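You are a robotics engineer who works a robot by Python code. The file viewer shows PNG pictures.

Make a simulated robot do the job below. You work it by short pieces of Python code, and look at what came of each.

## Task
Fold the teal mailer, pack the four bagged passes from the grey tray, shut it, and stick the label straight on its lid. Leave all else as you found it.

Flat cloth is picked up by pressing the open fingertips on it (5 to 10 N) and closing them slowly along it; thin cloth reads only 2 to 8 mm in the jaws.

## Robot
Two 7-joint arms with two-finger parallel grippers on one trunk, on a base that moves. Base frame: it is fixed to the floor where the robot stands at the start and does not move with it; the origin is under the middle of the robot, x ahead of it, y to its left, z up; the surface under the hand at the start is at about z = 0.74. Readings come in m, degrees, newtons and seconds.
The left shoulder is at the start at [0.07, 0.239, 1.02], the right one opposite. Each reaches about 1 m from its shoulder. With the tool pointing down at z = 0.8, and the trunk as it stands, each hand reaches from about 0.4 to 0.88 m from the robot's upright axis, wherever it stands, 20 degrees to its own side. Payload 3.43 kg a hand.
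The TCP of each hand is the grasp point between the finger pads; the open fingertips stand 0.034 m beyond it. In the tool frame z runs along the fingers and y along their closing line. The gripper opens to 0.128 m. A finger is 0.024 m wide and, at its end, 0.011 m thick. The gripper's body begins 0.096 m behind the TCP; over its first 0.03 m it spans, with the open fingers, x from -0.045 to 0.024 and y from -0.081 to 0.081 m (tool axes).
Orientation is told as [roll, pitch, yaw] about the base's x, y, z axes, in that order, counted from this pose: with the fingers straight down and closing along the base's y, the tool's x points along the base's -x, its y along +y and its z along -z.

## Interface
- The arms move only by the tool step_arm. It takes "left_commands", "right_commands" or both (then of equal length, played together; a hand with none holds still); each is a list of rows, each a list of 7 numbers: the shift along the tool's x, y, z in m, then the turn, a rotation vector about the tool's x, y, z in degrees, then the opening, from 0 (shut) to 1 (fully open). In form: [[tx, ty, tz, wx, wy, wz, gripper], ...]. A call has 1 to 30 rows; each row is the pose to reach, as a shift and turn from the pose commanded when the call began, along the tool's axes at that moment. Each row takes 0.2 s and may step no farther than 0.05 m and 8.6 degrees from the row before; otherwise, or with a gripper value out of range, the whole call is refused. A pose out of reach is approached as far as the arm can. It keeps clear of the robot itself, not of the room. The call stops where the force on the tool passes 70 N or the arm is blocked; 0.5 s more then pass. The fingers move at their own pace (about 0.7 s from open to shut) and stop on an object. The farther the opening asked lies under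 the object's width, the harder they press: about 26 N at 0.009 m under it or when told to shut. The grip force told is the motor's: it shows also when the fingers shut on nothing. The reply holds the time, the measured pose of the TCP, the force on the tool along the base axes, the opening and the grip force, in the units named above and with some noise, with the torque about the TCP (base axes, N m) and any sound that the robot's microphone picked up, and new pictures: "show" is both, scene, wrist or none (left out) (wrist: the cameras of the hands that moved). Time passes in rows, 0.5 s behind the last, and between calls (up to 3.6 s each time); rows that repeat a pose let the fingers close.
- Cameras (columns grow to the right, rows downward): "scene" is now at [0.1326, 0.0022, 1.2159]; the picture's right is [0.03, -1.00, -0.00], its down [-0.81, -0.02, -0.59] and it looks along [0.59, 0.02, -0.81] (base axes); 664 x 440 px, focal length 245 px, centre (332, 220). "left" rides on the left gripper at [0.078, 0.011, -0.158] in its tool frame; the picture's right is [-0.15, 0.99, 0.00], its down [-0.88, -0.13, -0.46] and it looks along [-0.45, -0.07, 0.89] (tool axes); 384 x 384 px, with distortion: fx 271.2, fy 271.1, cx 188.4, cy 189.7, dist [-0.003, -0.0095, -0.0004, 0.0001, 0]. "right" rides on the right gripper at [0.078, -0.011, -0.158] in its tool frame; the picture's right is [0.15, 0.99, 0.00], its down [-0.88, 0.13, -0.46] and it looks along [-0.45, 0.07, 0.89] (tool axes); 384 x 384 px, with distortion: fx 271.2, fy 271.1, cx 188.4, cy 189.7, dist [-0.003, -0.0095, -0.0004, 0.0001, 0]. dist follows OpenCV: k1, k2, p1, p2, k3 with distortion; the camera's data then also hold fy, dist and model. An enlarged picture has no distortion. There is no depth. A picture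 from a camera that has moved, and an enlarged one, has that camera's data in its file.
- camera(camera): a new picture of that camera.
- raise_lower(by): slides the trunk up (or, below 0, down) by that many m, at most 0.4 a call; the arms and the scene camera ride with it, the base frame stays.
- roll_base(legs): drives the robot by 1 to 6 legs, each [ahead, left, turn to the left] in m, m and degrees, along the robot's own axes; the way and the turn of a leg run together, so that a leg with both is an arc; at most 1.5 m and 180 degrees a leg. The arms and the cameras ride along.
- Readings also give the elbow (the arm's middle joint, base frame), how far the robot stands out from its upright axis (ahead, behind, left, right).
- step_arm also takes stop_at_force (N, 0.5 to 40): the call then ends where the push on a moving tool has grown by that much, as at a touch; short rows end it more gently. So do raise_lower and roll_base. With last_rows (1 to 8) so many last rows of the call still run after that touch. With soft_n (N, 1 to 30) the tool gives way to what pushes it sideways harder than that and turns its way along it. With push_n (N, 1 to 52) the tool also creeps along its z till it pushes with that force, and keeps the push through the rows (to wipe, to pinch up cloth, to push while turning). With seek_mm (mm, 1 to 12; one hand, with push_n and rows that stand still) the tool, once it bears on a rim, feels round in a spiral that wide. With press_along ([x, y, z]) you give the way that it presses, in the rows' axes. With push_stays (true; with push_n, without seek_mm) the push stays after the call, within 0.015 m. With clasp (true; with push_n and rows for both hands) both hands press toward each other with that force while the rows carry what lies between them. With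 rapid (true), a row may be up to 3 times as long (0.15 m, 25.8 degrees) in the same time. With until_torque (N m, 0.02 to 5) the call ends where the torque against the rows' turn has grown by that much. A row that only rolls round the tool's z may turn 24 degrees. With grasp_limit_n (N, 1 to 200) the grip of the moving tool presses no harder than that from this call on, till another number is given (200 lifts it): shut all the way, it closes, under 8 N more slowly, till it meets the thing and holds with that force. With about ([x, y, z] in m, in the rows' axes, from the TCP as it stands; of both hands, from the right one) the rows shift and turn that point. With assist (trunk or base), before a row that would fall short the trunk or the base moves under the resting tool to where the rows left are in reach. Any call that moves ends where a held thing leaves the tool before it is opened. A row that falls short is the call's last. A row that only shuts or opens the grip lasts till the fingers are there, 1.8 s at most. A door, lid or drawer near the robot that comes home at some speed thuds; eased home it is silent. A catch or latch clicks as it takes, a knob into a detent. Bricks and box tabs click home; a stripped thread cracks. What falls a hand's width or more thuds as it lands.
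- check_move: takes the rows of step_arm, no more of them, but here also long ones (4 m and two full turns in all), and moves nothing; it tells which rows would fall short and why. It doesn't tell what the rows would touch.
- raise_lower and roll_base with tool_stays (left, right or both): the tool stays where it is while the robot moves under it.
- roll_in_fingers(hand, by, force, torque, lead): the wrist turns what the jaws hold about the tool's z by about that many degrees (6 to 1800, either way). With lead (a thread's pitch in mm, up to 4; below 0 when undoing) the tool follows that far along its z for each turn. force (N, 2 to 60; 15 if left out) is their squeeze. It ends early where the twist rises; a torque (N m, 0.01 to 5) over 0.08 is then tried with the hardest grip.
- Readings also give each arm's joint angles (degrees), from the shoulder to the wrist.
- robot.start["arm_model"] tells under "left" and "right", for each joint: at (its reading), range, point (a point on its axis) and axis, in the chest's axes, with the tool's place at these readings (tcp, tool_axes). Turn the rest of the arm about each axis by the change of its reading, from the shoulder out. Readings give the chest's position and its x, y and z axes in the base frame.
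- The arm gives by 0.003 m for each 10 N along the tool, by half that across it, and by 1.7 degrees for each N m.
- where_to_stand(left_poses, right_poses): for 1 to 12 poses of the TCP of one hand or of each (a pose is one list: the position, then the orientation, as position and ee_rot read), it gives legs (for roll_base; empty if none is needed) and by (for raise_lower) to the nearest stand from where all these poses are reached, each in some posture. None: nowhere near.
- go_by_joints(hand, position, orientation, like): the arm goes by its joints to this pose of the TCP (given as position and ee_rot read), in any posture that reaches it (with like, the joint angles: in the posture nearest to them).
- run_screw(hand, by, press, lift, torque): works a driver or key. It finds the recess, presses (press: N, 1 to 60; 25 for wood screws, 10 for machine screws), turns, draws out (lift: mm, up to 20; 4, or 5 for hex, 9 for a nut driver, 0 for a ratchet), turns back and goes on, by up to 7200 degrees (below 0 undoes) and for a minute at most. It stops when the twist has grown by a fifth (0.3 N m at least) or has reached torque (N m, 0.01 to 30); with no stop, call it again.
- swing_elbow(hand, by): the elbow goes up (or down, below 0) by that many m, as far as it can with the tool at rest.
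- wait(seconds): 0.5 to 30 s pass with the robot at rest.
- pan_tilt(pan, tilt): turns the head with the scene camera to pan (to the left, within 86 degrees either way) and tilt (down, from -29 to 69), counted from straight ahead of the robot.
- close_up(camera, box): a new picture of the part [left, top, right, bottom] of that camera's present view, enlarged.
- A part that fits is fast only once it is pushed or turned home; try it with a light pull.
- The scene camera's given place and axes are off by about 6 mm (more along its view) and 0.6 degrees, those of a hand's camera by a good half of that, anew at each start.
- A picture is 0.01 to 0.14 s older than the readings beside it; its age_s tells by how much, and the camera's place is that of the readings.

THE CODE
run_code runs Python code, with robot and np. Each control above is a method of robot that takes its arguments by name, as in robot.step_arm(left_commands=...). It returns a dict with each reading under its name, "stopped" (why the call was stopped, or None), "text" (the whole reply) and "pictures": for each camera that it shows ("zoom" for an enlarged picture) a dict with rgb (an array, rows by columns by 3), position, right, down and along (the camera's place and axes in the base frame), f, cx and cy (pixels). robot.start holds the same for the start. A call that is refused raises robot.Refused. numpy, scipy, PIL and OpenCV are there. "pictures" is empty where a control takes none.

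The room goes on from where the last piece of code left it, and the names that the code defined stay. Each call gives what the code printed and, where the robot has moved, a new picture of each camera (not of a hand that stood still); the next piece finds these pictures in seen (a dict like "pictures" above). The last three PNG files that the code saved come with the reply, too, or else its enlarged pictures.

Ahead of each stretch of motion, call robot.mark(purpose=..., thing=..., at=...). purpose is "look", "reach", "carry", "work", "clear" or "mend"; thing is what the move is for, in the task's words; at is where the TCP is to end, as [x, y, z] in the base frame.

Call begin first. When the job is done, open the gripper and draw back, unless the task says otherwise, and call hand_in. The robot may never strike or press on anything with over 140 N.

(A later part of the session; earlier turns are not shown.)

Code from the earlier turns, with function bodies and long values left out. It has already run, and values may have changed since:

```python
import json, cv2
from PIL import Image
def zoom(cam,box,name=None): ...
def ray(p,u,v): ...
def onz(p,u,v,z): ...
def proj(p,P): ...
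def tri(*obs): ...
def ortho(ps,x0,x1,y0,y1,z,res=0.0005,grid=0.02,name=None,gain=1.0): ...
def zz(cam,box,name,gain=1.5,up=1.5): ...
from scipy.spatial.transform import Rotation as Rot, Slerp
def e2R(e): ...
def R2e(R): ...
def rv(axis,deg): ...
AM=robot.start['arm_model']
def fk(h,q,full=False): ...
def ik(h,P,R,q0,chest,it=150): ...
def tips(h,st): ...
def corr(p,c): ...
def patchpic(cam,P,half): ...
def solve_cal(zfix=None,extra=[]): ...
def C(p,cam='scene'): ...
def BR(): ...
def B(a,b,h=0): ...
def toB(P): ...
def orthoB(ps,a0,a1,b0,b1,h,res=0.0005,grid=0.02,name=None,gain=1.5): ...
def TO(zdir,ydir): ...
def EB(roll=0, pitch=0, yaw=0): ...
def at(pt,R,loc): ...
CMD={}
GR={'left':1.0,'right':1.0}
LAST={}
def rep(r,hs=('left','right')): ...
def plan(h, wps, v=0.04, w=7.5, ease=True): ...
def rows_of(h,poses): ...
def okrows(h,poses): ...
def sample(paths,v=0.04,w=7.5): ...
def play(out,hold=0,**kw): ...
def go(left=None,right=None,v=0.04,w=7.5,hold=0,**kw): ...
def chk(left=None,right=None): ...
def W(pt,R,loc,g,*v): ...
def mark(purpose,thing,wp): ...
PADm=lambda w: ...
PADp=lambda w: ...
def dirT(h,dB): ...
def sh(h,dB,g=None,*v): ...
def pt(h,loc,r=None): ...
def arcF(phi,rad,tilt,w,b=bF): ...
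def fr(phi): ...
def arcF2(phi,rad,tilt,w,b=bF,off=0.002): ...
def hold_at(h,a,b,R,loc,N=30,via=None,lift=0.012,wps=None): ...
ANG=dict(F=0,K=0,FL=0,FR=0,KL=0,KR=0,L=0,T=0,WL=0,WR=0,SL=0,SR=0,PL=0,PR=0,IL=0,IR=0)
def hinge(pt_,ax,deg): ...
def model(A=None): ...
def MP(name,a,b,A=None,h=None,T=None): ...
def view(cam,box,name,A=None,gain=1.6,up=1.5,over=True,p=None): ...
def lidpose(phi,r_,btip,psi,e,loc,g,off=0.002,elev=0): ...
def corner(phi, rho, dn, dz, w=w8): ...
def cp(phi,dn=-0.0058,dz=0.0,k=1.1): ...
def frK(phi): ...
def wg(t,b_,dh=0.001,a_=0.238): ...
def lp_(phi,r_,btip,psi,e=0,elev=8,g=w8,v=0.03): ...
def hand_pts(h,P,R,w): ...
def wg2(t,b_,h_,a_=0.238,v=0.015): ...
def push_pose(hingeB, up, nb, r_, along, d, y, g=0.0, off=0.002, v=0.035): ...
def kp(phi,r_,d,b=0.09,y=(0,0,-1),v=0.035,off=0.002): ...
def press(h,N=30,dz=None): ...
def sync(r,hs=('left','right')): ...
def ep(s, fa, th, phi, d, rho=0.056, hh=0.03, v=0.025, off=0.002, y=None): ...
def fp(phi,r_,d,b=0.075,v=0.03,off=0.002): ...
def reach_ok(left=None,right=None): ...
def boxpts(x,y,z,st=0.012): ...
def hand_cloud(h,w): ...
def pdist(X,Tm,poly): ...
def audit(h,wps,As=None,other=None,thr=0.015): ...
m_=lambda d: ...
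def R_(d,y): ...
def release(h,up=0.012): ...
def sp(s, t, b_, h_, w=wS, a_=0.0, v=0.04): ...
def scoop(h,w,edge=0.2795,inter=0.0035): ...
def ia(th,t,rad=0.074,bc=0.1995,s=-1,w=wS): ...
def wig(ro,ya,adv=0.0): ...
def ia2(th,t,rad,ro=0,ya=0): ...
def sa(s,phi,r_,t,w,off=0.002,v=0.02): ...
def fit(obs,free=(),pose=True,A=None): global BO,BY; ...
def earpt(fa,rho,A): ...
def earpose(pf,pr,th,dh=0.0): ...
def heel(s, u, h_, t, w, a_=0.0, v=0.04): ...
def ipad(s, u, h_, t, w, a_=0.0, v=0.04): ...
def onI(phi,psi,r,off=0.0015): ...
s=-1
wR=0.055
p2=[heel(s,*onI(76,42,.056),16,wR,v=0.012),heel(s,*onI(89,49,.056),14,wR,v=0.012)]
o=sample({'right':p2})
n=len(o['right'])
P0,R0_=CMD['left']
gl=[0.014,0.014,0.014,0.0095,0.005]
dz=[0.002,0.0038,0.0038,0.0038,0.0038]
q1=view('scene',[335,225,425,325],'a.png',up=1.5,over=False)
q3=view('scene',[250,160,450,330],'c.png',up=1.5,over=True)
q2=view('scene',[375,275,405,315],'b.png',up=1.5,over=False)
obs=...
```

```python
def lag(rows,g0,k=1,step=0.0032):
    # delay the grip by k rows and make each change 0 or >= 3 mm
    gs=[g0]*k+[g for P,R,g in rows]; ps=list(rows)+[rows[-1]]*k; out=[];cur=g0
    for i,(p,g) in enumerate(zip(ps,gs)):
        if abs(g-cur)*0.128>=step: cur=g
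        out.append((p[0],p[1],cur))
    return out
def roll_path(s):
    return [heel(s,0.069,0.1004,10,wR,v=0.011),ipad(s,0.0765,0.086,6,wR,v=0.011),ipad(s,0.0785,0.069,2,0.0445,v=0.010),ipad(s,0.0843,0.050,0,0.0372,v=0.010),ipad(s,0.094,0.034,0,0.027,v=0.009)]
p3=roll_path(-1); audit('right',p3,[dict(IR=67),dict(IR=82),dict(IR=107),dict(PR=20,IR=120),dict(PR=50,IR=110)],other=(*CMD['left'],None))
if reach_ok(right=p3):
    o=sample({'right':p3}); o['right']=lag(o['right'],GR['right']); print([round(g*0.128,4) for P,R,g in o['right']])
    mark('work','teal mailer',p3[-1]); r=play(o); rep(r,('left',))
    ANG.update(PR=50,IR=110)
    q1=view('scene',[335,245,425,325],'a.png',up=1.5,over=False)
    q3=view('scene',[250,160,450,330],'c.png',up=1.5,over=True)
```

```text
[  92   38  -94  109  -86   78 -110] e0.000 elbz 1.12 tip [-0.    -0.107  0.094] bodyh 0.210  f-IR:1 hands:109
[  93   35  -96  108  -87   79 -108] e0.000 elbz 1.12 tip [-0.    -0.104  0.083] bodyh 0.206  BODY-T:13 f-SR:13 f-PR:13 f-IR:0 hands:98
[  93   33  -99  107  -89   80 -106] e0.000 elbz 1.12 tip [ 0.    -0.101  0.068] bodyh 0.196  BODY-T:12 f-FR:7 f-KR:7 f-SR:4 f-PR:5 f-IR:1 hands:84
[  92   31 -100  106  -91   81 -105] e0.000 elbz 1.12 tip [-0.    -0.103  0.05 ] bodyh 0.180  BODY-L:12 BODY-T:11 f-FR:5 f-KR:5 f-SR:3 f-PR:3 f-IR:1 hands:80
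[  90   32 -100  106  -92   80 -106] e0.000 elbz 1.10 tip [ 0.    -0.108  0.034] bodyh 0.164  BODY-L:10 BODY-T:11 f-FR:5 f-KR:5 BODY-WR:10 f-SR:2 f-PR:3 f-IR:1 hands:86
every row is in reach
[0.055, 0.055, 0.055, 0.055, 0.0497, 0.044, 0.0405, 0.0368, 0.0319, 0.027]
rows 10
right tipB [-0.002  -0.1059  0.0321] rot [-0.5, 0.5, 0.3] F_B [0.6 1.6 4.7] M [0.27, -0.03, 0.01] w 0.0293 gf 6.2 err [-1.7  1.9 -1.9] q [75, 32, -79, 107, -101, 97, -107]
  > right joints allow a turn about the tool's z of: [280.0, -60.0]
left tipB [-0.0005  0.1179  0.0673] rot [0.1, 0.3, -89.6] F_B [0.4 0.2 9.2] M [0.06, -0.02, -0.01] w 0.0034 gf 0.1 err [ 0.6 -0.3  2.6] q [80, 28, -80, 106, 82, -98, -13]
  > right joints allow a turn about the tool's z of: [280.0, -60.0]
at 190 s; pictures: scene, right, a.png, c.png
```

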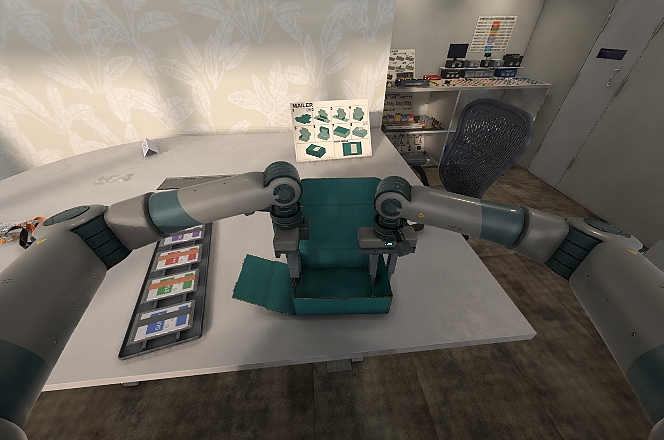

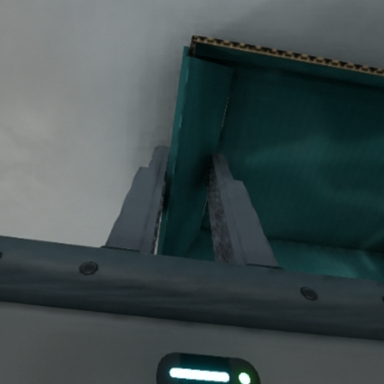

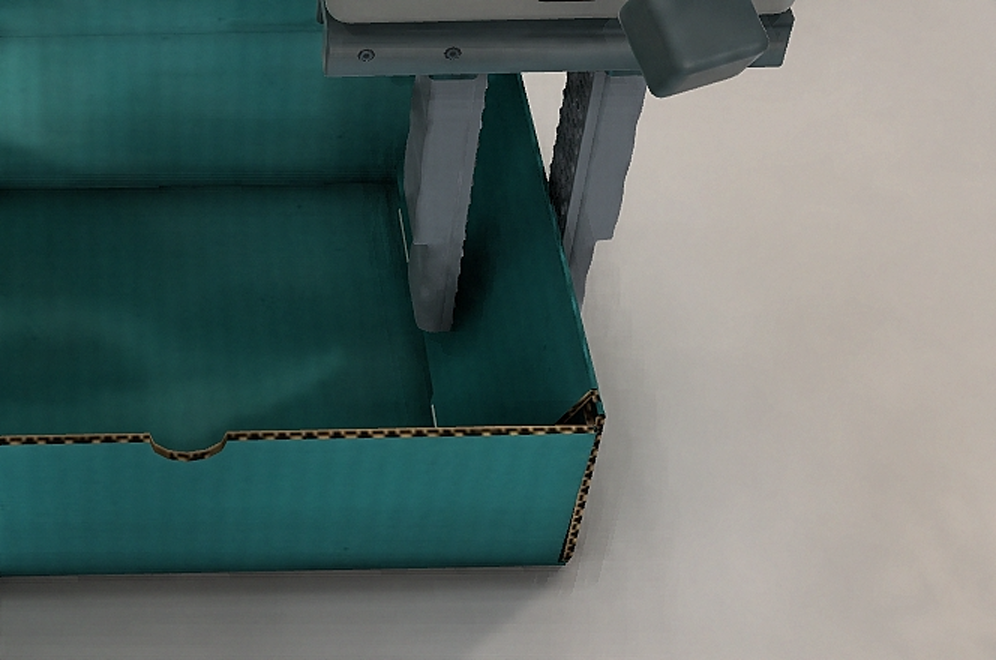

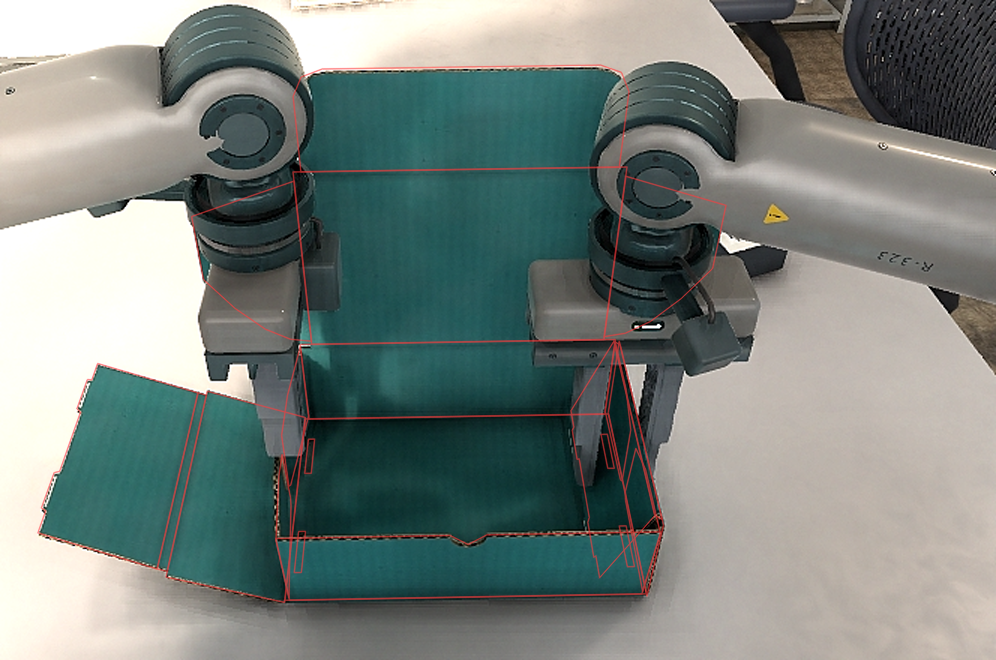

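```python
P0,R0_=CMD['right']; rows=[]
for db,dh,g in[(0.003,0.003,0.027),(0.006,0.006,0.021),(0.0085,0.008,0.015),(0.0095,0.008,0.009),(0.0095,0.008,0.0),(0.0095,0.008,0.0)]:
    rows.append((P0+BR()@np.array([0,-db,-dh]),R0_,g/0.128))
mark('work','teal mailer',rows[-1]); r=play({'right':rows}); rep(r,('left',))
ANG.update(PR=90,IR=90)
q1=view('scene',[345,255,415,325],'a.png',up=1.5,over=False)
q2=view('right',[100,0,330,260],'b.png',up=1.5,over=False,gain=2.5)
```

```text
rows 6
right tipB [-0.0017 -0.117   0.0243] rot [-0.3, 0.4, 0.5] F_B [-1.1  3.1  2.6] M [0.16, -0.07, 0.01] w 0.0082 gf 26.2 err [-1.4  0.2 -1.7] q [74, 33, -79, 107, -102, 96, -108]
  > right joints allow a turn about the tool's z of: [280.0, -60.0]
left tipB [-0.0004  0.118   0.0672] rot [0.1, 0.3, -89.6] F_B [-0.6 -0.7  8. ] M [0.04, -0.04, 0.0] w 0.0033 gf 0.1 err [ 0.7 -0.2  2.5] q [80, 28, -80, 106, 82, -98, -13]
  > right joints allow a turn about the tool's z of: [280.0, -60.0]
at 192 s; pictures: scene, right, a.png, b.png
```

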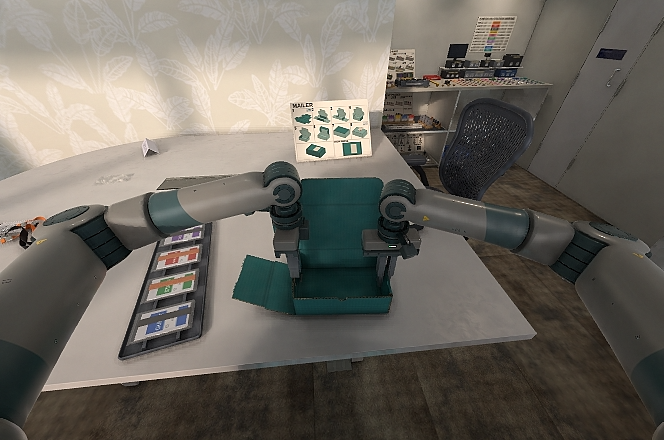

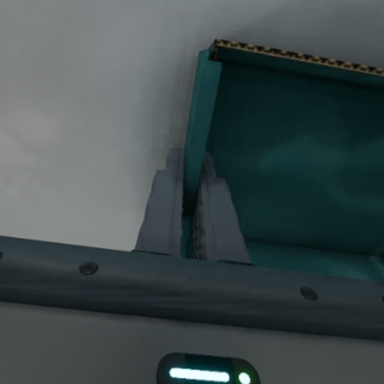

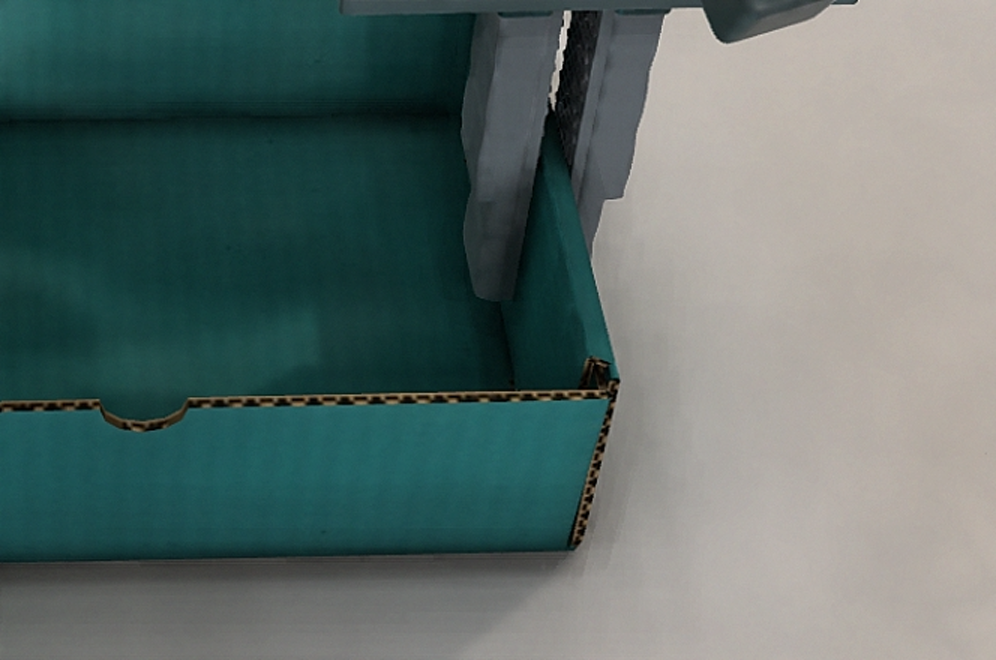

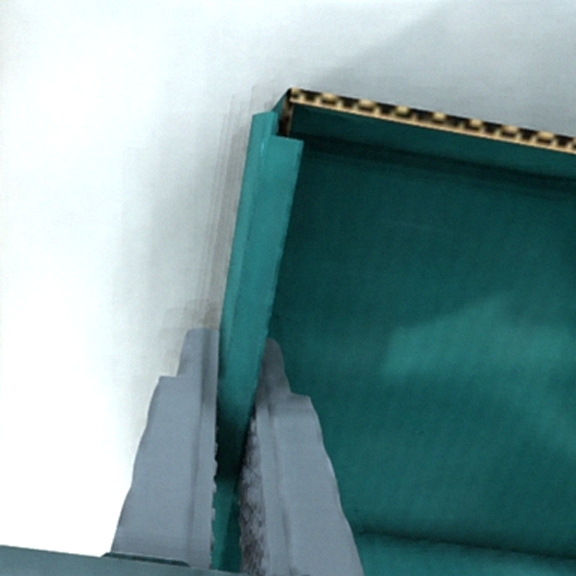

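```python
wp=sh('right',[0,0.0007,-0.012],None,0.003)
mark('work','teal mailer',wp); r=go(right=[wp],hold=2); rep(r,('left',))
q1=view('scene',[365,270,405,320],'a.png',up=1.5,over=False,gain=2.2)
```

```text
rows 7
right tipB [-0.0016 -0.117   0.0241] rot [-0.2, 0.4, 0.4] F_B [-1.6 -0.2 26.8] M [0.17, 0.23, 0.05] w 0.0082 gf 26.3 err [-1.3 -0.6 10.1] q [74, 33, -79, 107, -102, 96, -108]
  > right joints allow a turn about the tool's z of: [280.0, -60.0]
left tipB [-0.0005  0.118   0.0672] rot [0.3, 0.3, -89.7] F_B [ 2.3 -0.6  8. ] M [0.06, -0.13, -0.03] w 0.0031 gf 0.0 err [ 0.5 -0.2  2.5] q [79, 28, -80, 106, 82, -98, -13]
  > right joints allow a turn about the tool's z of: [280.0, -60.0]
at 193 s; pictures: scene, a.png
```

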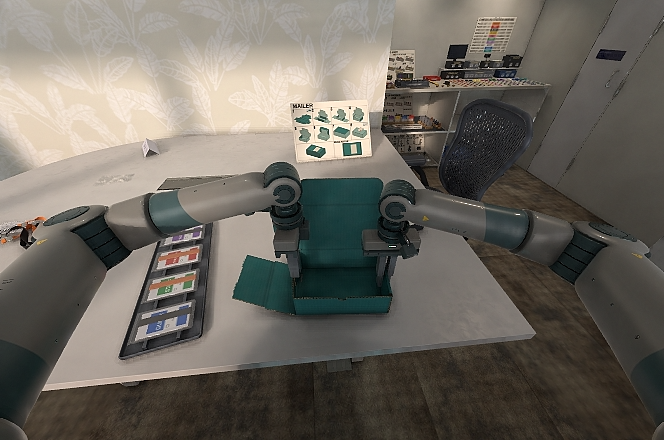

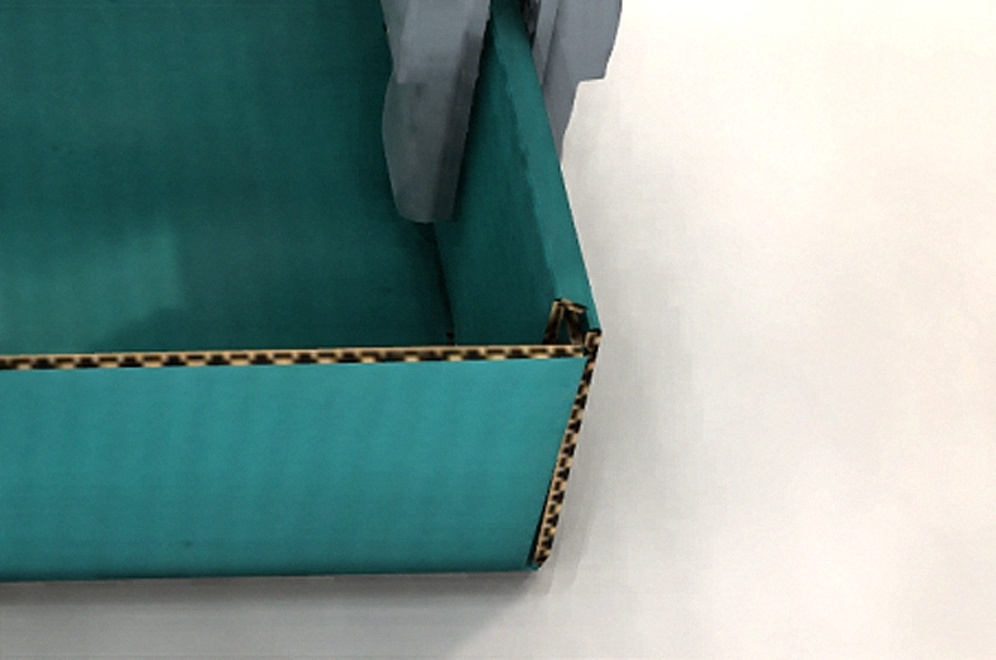

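```python
q1=view('scene',[368,272,398,302],'a.png',up=1.5,over=False,gain=4)
q2=view('scene',[368,272,398,302],'b.png',up=1.5,over=True,gain=4)
q3=view('scene',[378,285,398,305],'c.png',up=1.5,over=False,gain=2.5)
```

```text
at 193 s; pictures: a.png, b.png, c.png
```

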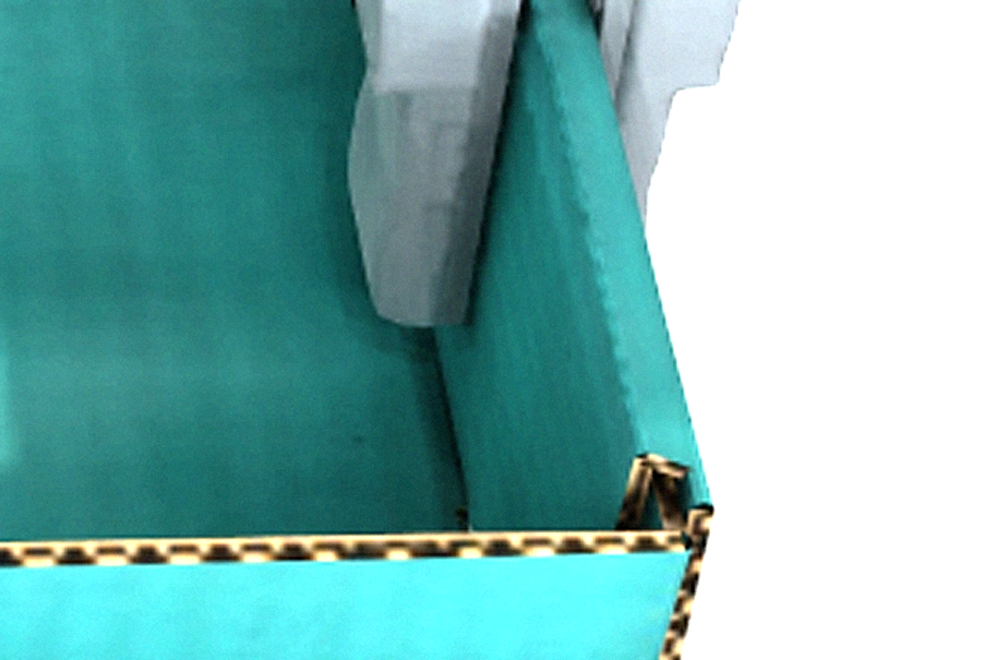

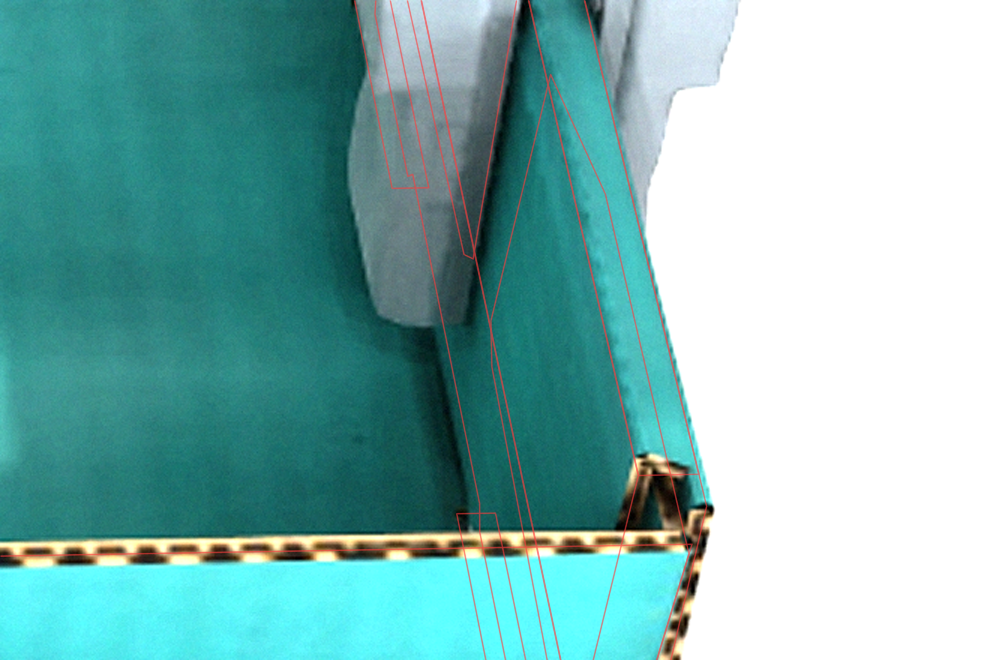

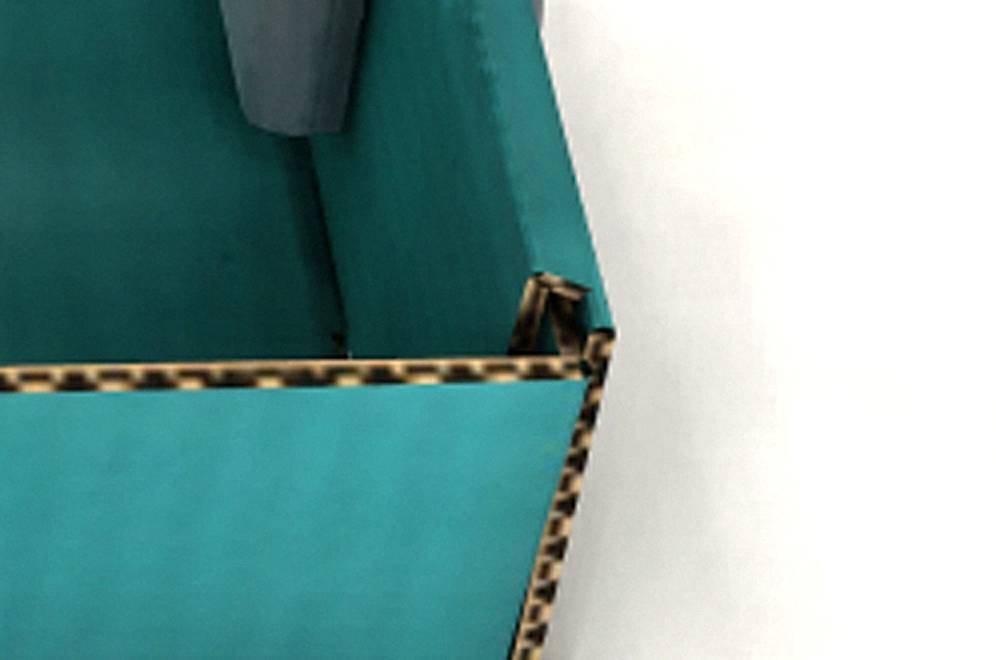

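```python
wp=sh('right',[0,0,-0.012],None,0.003)
mark('work','teal mailer',wp); r=go(right=[wp],hold=2); rep(r,('left',))
q3=view('scene',[378,285,398,305],'c.png',up=1.5,over=False,gain=2.5)
```

```text
rows 7
right tipB [-0.0009 -0.1169  0.0122] rot [-0.3, 0.2, 0.4] F_B [-2.6 -1.1 28.2] M [0.15, 0.01, 0.03] w 0.0088 gf 26.3 err [-0.7 -0.4 10.2] q [73, 33, -80, 106, -103, 95, -109]
  > right joints allow a turn about the tool's z of: [290.0, -60.0]
left tipB [-0.0006  0.1177  0.0675] rot [0.3, 0.1, -89.6] F_B [ 0.5 -1.1  8.1] M [0.01, -0.06, -0.06] w 0.0038 gf 0.1 err [ 0.4 -0.4  2.8] q [79, 28, -80, 106, 82, -98, -13]
  > right joints allow a turn about the tool's z of: [290.0, -60.0]
at 195 s; pictures: scene, right, c.png
```

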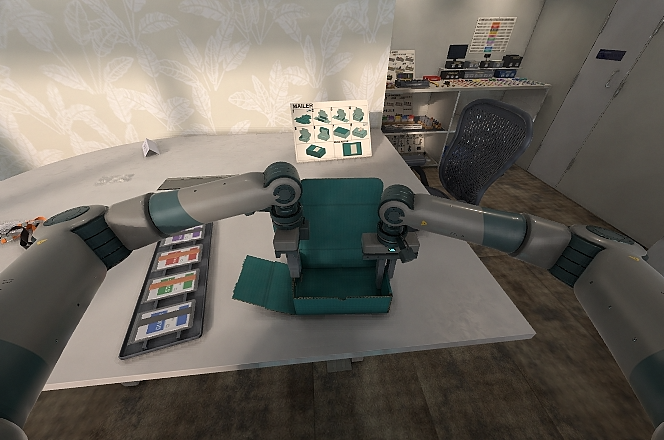

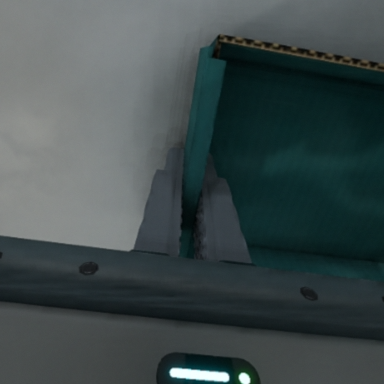

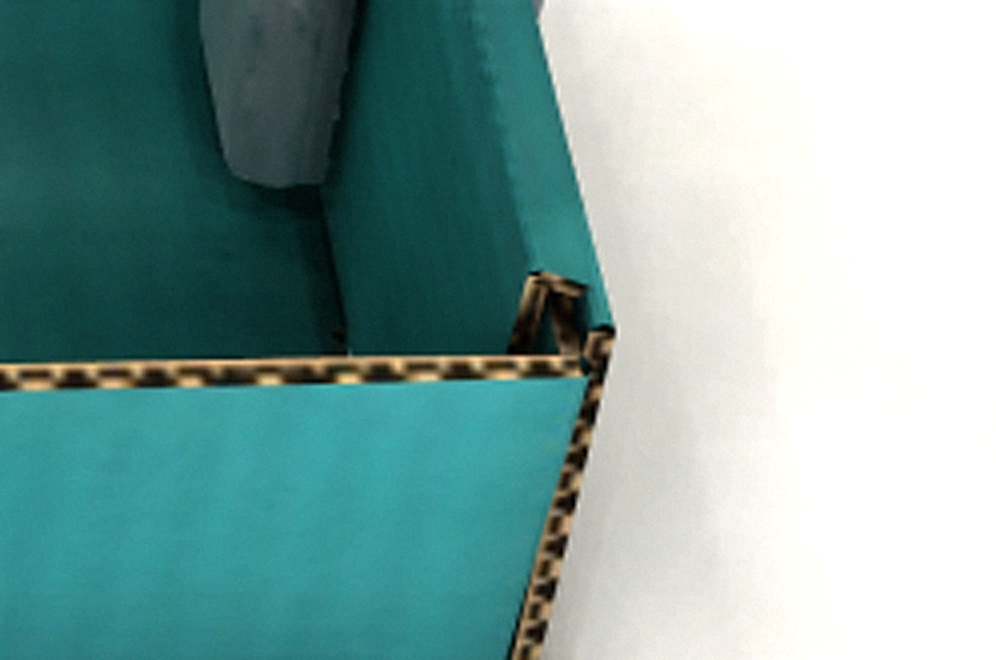

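```python
from scipy.spatial import cKDTree
def meas(h): return np.array(LAST[h+'_position']),e2R(LAST[h+'_ee_rot']),LAST[h+'_grip_width']
def leanR(s,t,az,spin=0):
    # tool leaning by t, its top toward (inside of side s) turned az toward the robot; closing line horizontal
    top=np.array([-np.sin(np.radians(az)),-s*np.cos(np.radians(az)),0]); z=-(np.sin(np.radians(t))*top+np.cos(np.radians(t))*np.array([0,0,1]))
    y=np.cross(top,[0,0,1])   # for s=-1, az=0: +a  (yaw -90)
    return TO(z,y)@rv([0,0,1],spin)
ANG.update(PR=70,IR=110)
print(R2e(leanR(-1,0.001,0)), R2e(CMD['left'][1]))
for t,az,a_ in[(45,20,-.04),(45,35,-.04),(50,20,-.04),(55,10,-.04),(55,25,-.04),(55,35,-.04),(60,25,-.036)]:
    R=leanR(-1,t,az); low=min([[x,0,0.034] for x in(-.012,.012)],key=lambda l:(R@np.array(l))[2])
    print(t,az,low,end=' '); audit('left',[W(B(a_,-0.113,0.083),R,low,0.0)],None,other=meas('right'))
```

```text
[ 0.00000000e+00 -1.00000000e-03 -8.97891979e+01] [  0.           0.         -89.58145584]
45 20 [0.012, 0, 0.034] [ 67  22 -77 118  55 -62  25] e0.000 elbz 0.95 tip [-0.037 -0.121  0.091] bodyh 0.144  f-FR:5 f-SR:3 f-PR:1 f-IR:1 hands:7
45 35 [0.012, 0, 0.034] [ 70  19 -83 123  41 -69  50] e0.000 elbz 0.97 tip [-0.035 -0.12   0.091] bodyh 0.144  f-FR:5 f-SR:3 f-PR:1 f-IR:1 hands:9
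50 20 [0.012, 0, 0.034] [ 62  23 -74 120  52 -59  23] e0.000 elbz 0.92 tip [-0.037 -0.12   0.092] bodyh 0.127  f-FR:5 f-SR:3 f-PR:1 f-IR:1 hands:10
55 10 [0.012, 0, 0.034] [ 57  25 -68 115  64 -53   1] e0.000 elbz 0.90 tip [-0.039 -0.12   0.093] bodyh 0.109  f-FR:5 f-SR:4 f-PR:1 f-IR:1 hands:6
55 25 [0.012, 0, 0.034] [ 57  24 -72 123  41 -59  28] e0.000 elbz 0.89 tip [-0.037 -0.119  0.093] bodyh 0.109  f-FR:5 f-SR:3 f-PR:1 f-IR:1 hands:11
55 35 [0.012, 0, 0.034] [ 58  22 -76 127  29 -67  45] e0.000 elbz 0.90 tip [-0.036 -0.119  0.093] bodyh 0.109  f-FR:5 f-SR:3 f-PR:1 f-IR:1 hands:10
60 25 [0.012, 0, 0.034] [ 51  25 -68 123  39 -55  25] e0.000 elbz 0.86 tip [-0.033 -0.118  0.093] bodyh 0.092  f-FR:5 f-SR:3 f-PR:1 f-IR:1 hands:8
at 195 s; pictures: none, as the robot has not moved
```

```python
def hdist(h,wp,other):
    oh='left' if h=='right' else 'right'
    f,b=[wp[0]+x@wp[1].T for x in hand_cloud(h,wp[2] if wp[2] is not None else GR[h]*0.128)]
    of,ob=[other[0]+x@other[1].T for x in hand_cloud(oh,other[2])]
    return [int(cKDTree(y).query(x)[0].min()*1000) for x in(f,b) for y in(of,ob)]
for t,az,a_ in[(40,20,-.046),(45,20,-.046),(45,30,-.046),(50,20,-.046),(50,30,-.046),(55,25,-.046)]:
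    R=leanR(-1,t,az); wp=W(B(a_,-0.113,0.083),R,[0.012,0,0.034],0.0)
    print(t,az,hdist('left',wp,meas('right')),end=' '); audit('left',[wp])
print(AM['left']['range'])
q=view('scene',[330,200,440,320],'a.png',over=False)
Pm,Rm,wm=meas('right'); im=q['rgb'].copy()
for X in hand_cloud('right',wm):
    for u,v in proj(q,Pm+X@Rm.T): cv2.circle(im,(int(u),int(v)),1,(255,0,0),-1)
Image.fromarray(im).save('a.png')
```

```text
40 20 [16, 12, 81, 2] [ 72  20 -80 117  59 -64  27] e0.000 elbz 0.98 tip [-0.043 -0.122  0.091] bodyh 0.160  f-FR:5 f-SR:3 f-PR:1 f-IR:1
45 20 [17, 13, 84, 4] [ 67  22 -77 119  55 -62  26] e0.000 elbz 0.95 tip [-0.043 -0.121  0.091] bodyh 0.144  f-FR:5 f-SR:3 f-PR:1 f-IR:1
45 30 [15, 17, 89, 10] [ 69  20 -81 123  45 -67  43] e0.000 elbz 0.96 tip [-0.042 -0.12   0.091] bodyh 0.144  f-FR:5 f-SR:3 f-PR:1 f-IR:1
50 20 [18, 15, 87, 12] [ 62  23 -74 121  51 -59  24] e0.000 elbz 0.92 tip [-0.043 -0.12   0.092] bodyh 0.127  f-FR:5 f-SR:3 f-PR:1 f-IR:1
50 30 [16, 20, 92, 20] [ 63  22 -78 125  39 -65  41] e0.000 elbz 0.93 tip [-0.042 -0.12   0.092] bodyh 0.127  f-FR:5 f-SR:3 f-PR:1 f-IR:1
55 25 [17, 20, 94, 27] [ 56  24 -72 124  41 -59  29] e0.000 elbz 0.89 tip [-0.043 -0.119  0.093] bodyh 0.109  f-FR:5 f-SR:3 f-PR:1 f-IR:1
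[[-66.0, 170.0], [-23.0, 147.0], [-147.0, 147.0], [2.0, 144.0], [-164.0, 164.0], [-115.0, 115.0], [-172.0, 172.0]]
at 195 s; pictures: a.png
```

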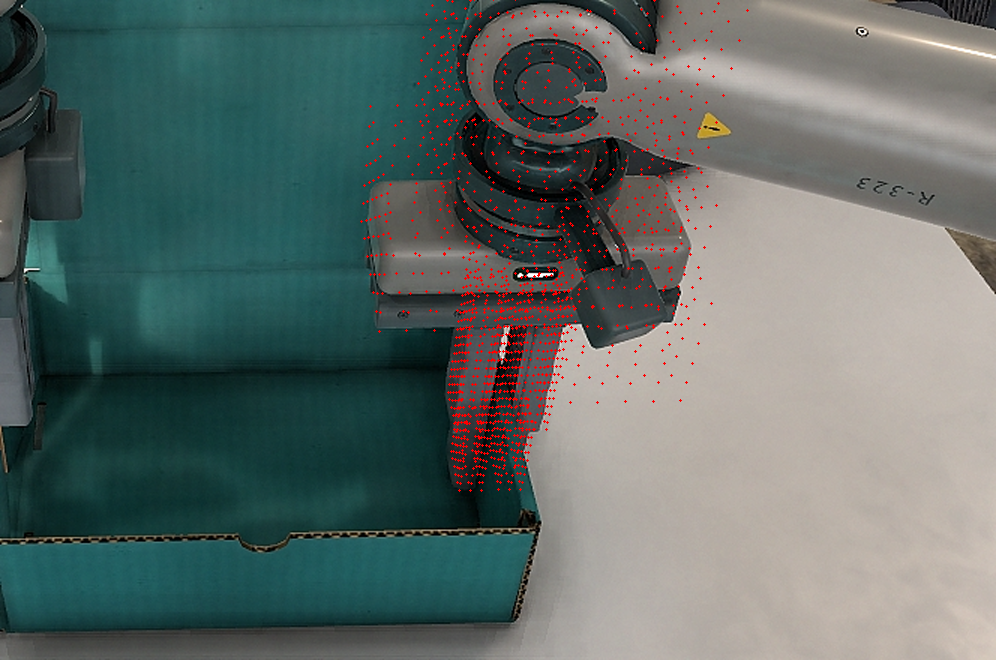

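```python
RP=leanR(-1,52,28); LO=[0.012,0,0.034]
Rh=Rot.from_matrix(CMD['left'][1]); from scipy.spatial.transform import Slerp
sl=Slerp([0,1],Rot.from_matrix(np.array([CMD['left'][1],RP])))
nud=[sh('left',[0,-0.015,0],None,0.008)]
pa=[sh('left',[0,-0.018,0.022],None,0.015),W(B(-0.012,0.06,0.115),sl(0.25).as_matrix(),LO,None),W(B(-0.04,-0.04,0.112),sl(0.85).as_matrix(),LO,None),W(B(-0.046,-0.105,0.100),RP,LO,None,0.03),W(B(-0.046,-0.1135,0.0855),RP,LO,None,0.01)]
audit('left',nud+pa,dict(SL=38),other=meas('right')); print([hdist('left',w_,meas('right')) for w_ in pa])
if reach_ok(left=nud+pa):
    mark('work','teal mailer',nud[-1]); r=go(left=nud)
    mark('reach','teal mailer',pa[-1]); r=go(left=pa); rep(r,('right',)); print(pt('left',LO), r['left_elbow'])
    q=view('scene',[230,190,450,330],'a.png',over=True)
```

```text
[ 92  27 -98 104  90 -83 -12] e0.000 elbz 1.12 tip [-0.001  0.103  0.065] bodyh 0.195  f-FL:5 f-KL:7 hands:87
[ 94  26 -98 104  93 -83 -12] e0.000 elbz 1.13 tip [-0.001  0.1    0.087] bodyh 0.217  hands:95
[ 92  28 -90 110  90 -77  -1] e0.000 elbz 1.12 tip [-0.011  0.048  0.118] bodyh 0.236  hands:82
[ 71  31 -77 126  57 -63  29] e0.000 elbz 0.99 tip [-0.037 -0.048  0.12 ] bodyh 0.175  hands:9
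[ 63  24 -76 126  42 -63  38] e0.000 elbz 0.93 tip [-0.043 -0.112  0.109] bodyh 0.137  hands:14
[ 61  23 -76 125  40 -63  37] e0.000 elbz 0.92 tip [-0.043 -0.12   0.095] bodyh 0.122  f-FR:7 f-SR:6 f-PR:3 f-IR:3 hands:14
[[182, 138, 167, 95], [130, 89, 169, 82], [44, 9, 151, 74], [14, 14, 109, 33], [14, 17, 94, 22]]
every row is in reach
rows 2
left tipB [-1.000e-04  1.037e-01  6.680e-02] rot [0.3, 0.4, -89.5] F_B [1.4 0.9 8.4] M [0.05, -0.09, 0.03] w 0.0034 gf 0.0 err [0.8 0.5 2.1] q [80, 26, -80, 105, 82, -98, -12]
  > left joints allow a turn about the tool's z of: [160.0, -190.0]
rows 13
left tipB [-0.0421 -0.1205  0.0926] rot [0.1, -52.0, -61.9] F_B [ 1.7 -0.3  1.9] M [-0.03, -0.02, 0.0] w 0.0043 gf 0.6 err [ 0.4 -0.5 -2.4] q [56, 21, -69, 125, 40, -68, 31]
  > left joints allow a turn about the tool's z of: [310.0, -150.0]
right tipB [ 0.0002 -0.1166  0.01  ] rot [-0.3, 0.2, 0.4] F_B [-3.4  0.2 26.4] M [0.14, -0.19, 0.01] w 0.0084 gf 26.0 err [ 0.4 -0.1  8. ] q [73, 33, -80, 106, -103, 95, -109]
  > left joints allow a turn about the tool's z of: [310.0, -150.0]
[-0.04553335 -0.11401775  0.08311141] [0.3334, 0.3629, 0.8797]
at 199 s; pictures: scene, left, a.png
```

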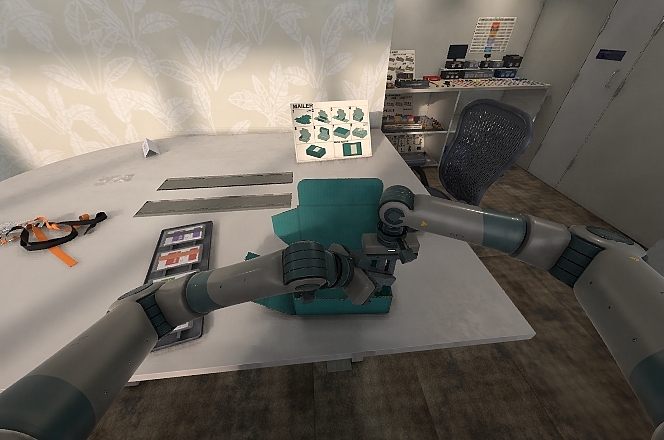

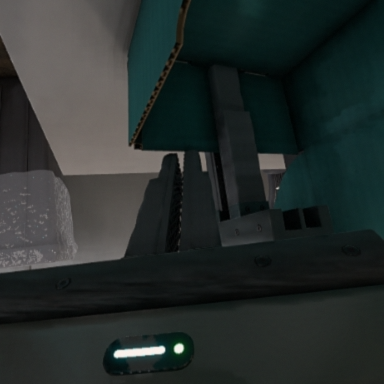

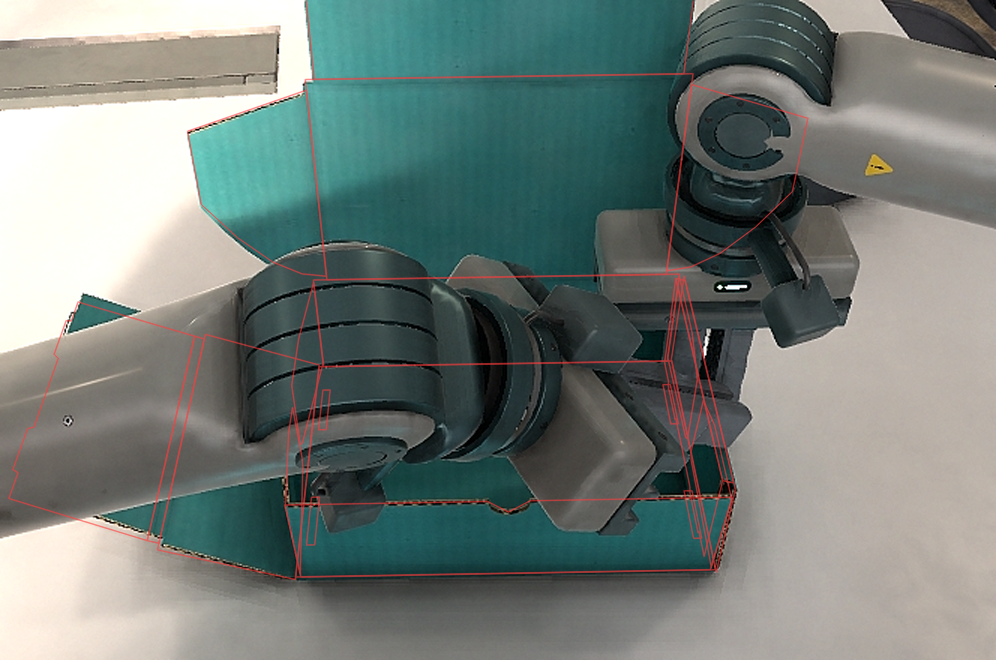

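```python
q=view('left',[160,30,320,190],'a.png',over=False,gain=5,up=1.3)
mark('work','teal mailer',sh('left',[0,0,-0.005]))
r=go(left=[sh('left',[0,0,-0.003],None,0.003)],hold=5,push_n=25,press_along=dirT('left',[0,0,-1])); rep(r,('right',)); print(pt('left',LO))
q=view('left',[160,30,320,190],'b.png',over=False,gain=5,up=1.3)
```

```text
rows 7
left tipB [-0.0402 -0.1198  0.0912] rot [0.3, -53.5, -62.1] F_B [-0.  -0.1 23.4] M [-0.5, -0.17, 0.0] w 0.0052 gf 2.4 err [ 2.1  0.7 -1.5] q [54, 21, -69, 125, 38, -66, 31]
  > left joints allow a turn about the tool's z of: [310.0, -150.0]
right tipB [-0.0005 -0.1146  0.0098] rot [-0.4, 0.2, 0.4] F_B [-0.1 -1.1 22.1] M [0.02, -0.2, 0.01] w 0.0087 gf 26.2 err [-0.4  1.9  7.8] q [73, 33, -80, 106, -104, 95, -109]
  > left joints allow a turn about the tool's z of: [310.0, -150.0]
[-0.04351729 -0.11349846  0.08153002]
at 201 s; pictures: scene, a.png, b.png
```

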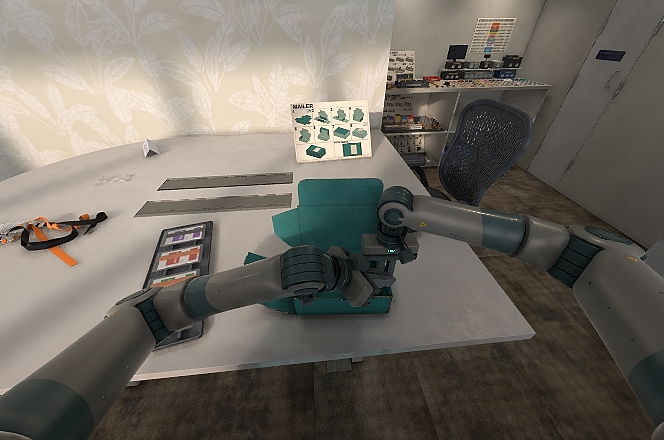

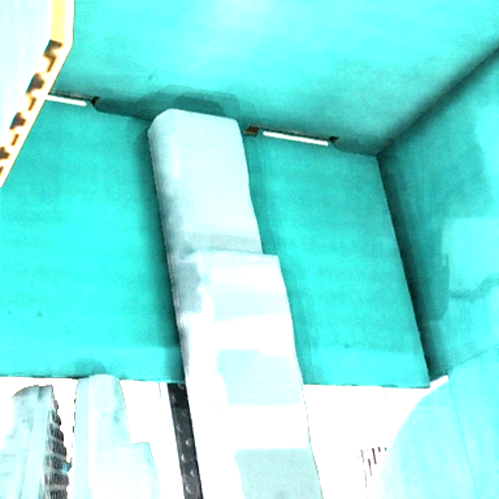

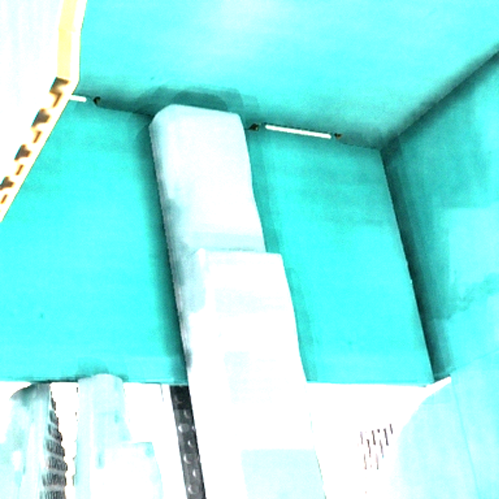

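```python
print(r['text'])
q=view('left',[225,45,289,109],'a.png',over=False,gain=3,up=1.8)
q=view('left',[160,40,224,104],'b.png',over=False,gain=3,up=1.8)
q3=view('scene',[378,285,398,305],'c.png',up=1.5,over=False,gain=2.5)
```

```text
clock: 200.7
left_position: [0.4366, -0.1162, 0.8512]
left_ee_rot: [0.3, -53.5, -62.1]
left_wrist_force: [0.0, -0.1, 23.4]
left_mean force: [-0.53, -0.79, 22.81]
left_moment: [-0.5, -0.17, 0.0]
left_grip_width: 0.0052
left_gripper_force: 2.4
left_joint angles: [54.1, 21.3, -69.1, 125.1, 38.1, -66.0, 30.6]
left_elbow: [0.3281, 0.3669, 0.8739]
right_position: [0.4893, -0.1347, 0.7836]
right_ee_rot: [-0.4, 0.2, 0.4]
right_wrist_force: [-0.1, -1.1, 22.1]
right_mean force: [0.13, -0.48, 23.4]
right_moment: [0.02, -0.2, 0.01]
right_grip_width: 0.0087
right_gripper_force: 26.2
right_joint angles: [73.0, 32.6, -79.8, 105.8, -103.6, 95.0, -109.0]
right_elbow: [0.352, -0.4434, 1.0005]
left joints allow a turn about the tool's z of: [310.0, -150.0]
trunk travel left (down, up): [-0.584, 0.356]
robot x, y, heading: [-0.0826, 0.0001, 0.3]
stands out: [0.621, 0.299, 0.442, 0.515]
chest position: [-0.0802, 0.0014, 1.105]
chest axes: [[1.0, 0.0, -0.0005], [0.0, 1.0, -0.0004], [0.0005, 0.0004, 1.0]]
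head pan, tilt: [-0.1, 38.0]
at 201 s; pictures: a.png, b.png, c.png
```

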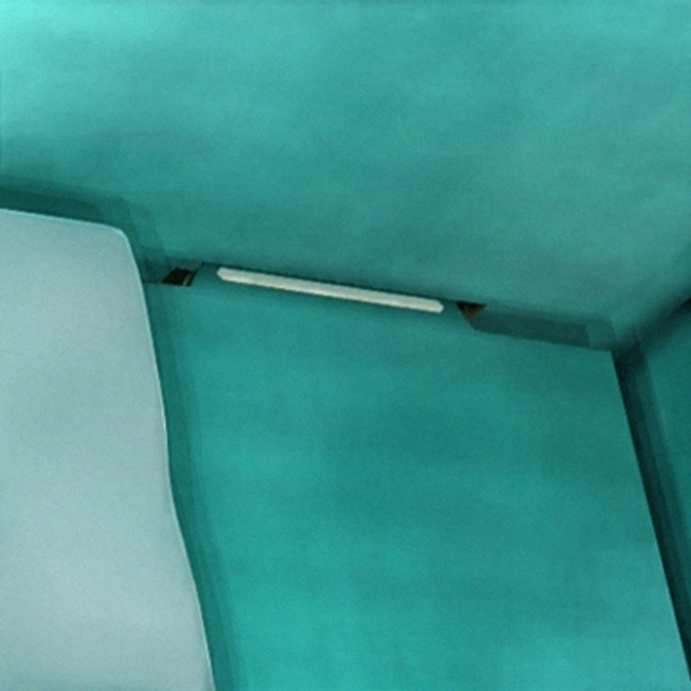

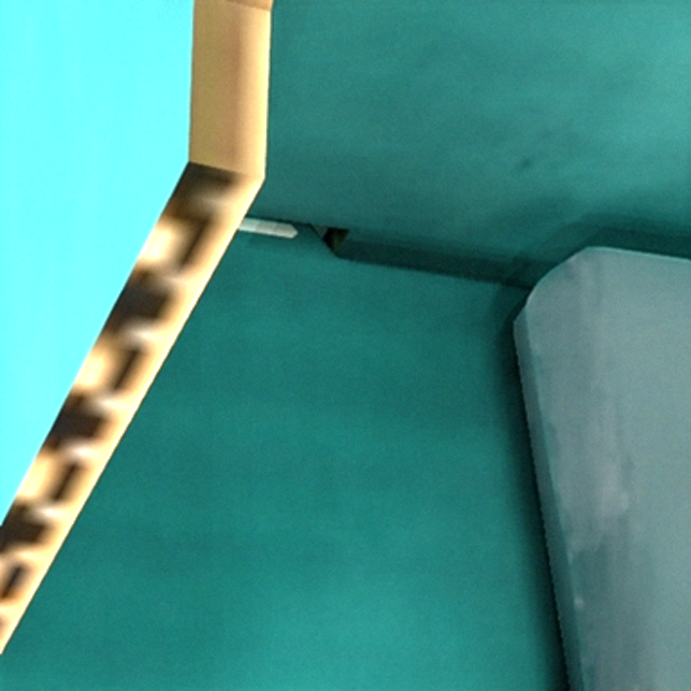

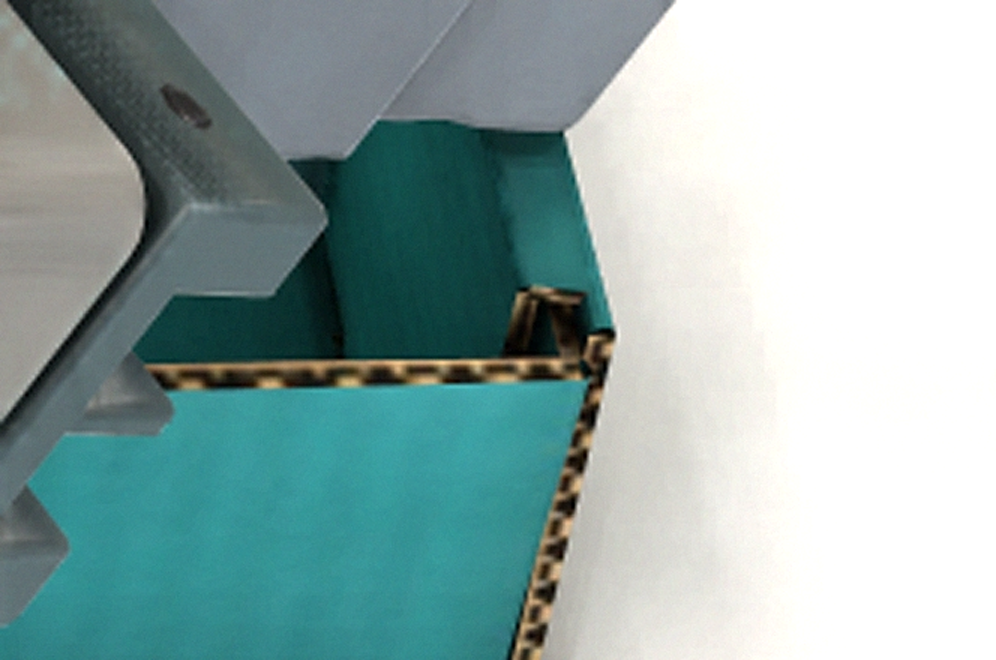

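```python
mark('work','teal mailer',sh('left',[0,0,-0.003]))
r=go(left=[sh('left',[0,0,-0.001],None,0.003)],hold=5,push_n=40,press_along=dirT('left',[0,0,-1])); rep(r,('right',)); print(pt('left',LO))
q=view('left',[225,45,289,109],'a.png',over=False,gain=3,up=1.8)
q3=view('scene',[378,285,398,305],'c.png',up=1.5,over=False,gain=2.5)
```

```text
rows 6
left tipB [-0.0409 -0.1195  0.0903] rot [0.4, -54.6, -62.1] F_B [-0.3 -0.4 39.1] M [-0.85, -0.28, -0.01] w 0.005 gf 1.3 err [-0.9  0.6  8.3] q [53, 22, -69, 125, 37, -64, 30]
  > left joints allow a turn about the tool's z of: [310.0, -150.0]
  > heard: click, click
right tipB [-0.0009 -0.1162  0.0085] rot [-0.5, 0.1, 0.4] F_B [ 1.9 -0.6 19.9] M [0.05, 0.12, 0.05] w 0.0087 gf 26.1 err [-0.8  0.4  6.5] q [73, 32, -80, 106, -104, 95, -109]
  > left joints allow a turn about the tool's z of: [310.0, -150.0]
  > heard: click, click
[-0.04409794 -0.11337178  0.08052339]
at 203 s; pictures: scene, a.png, c.png
```

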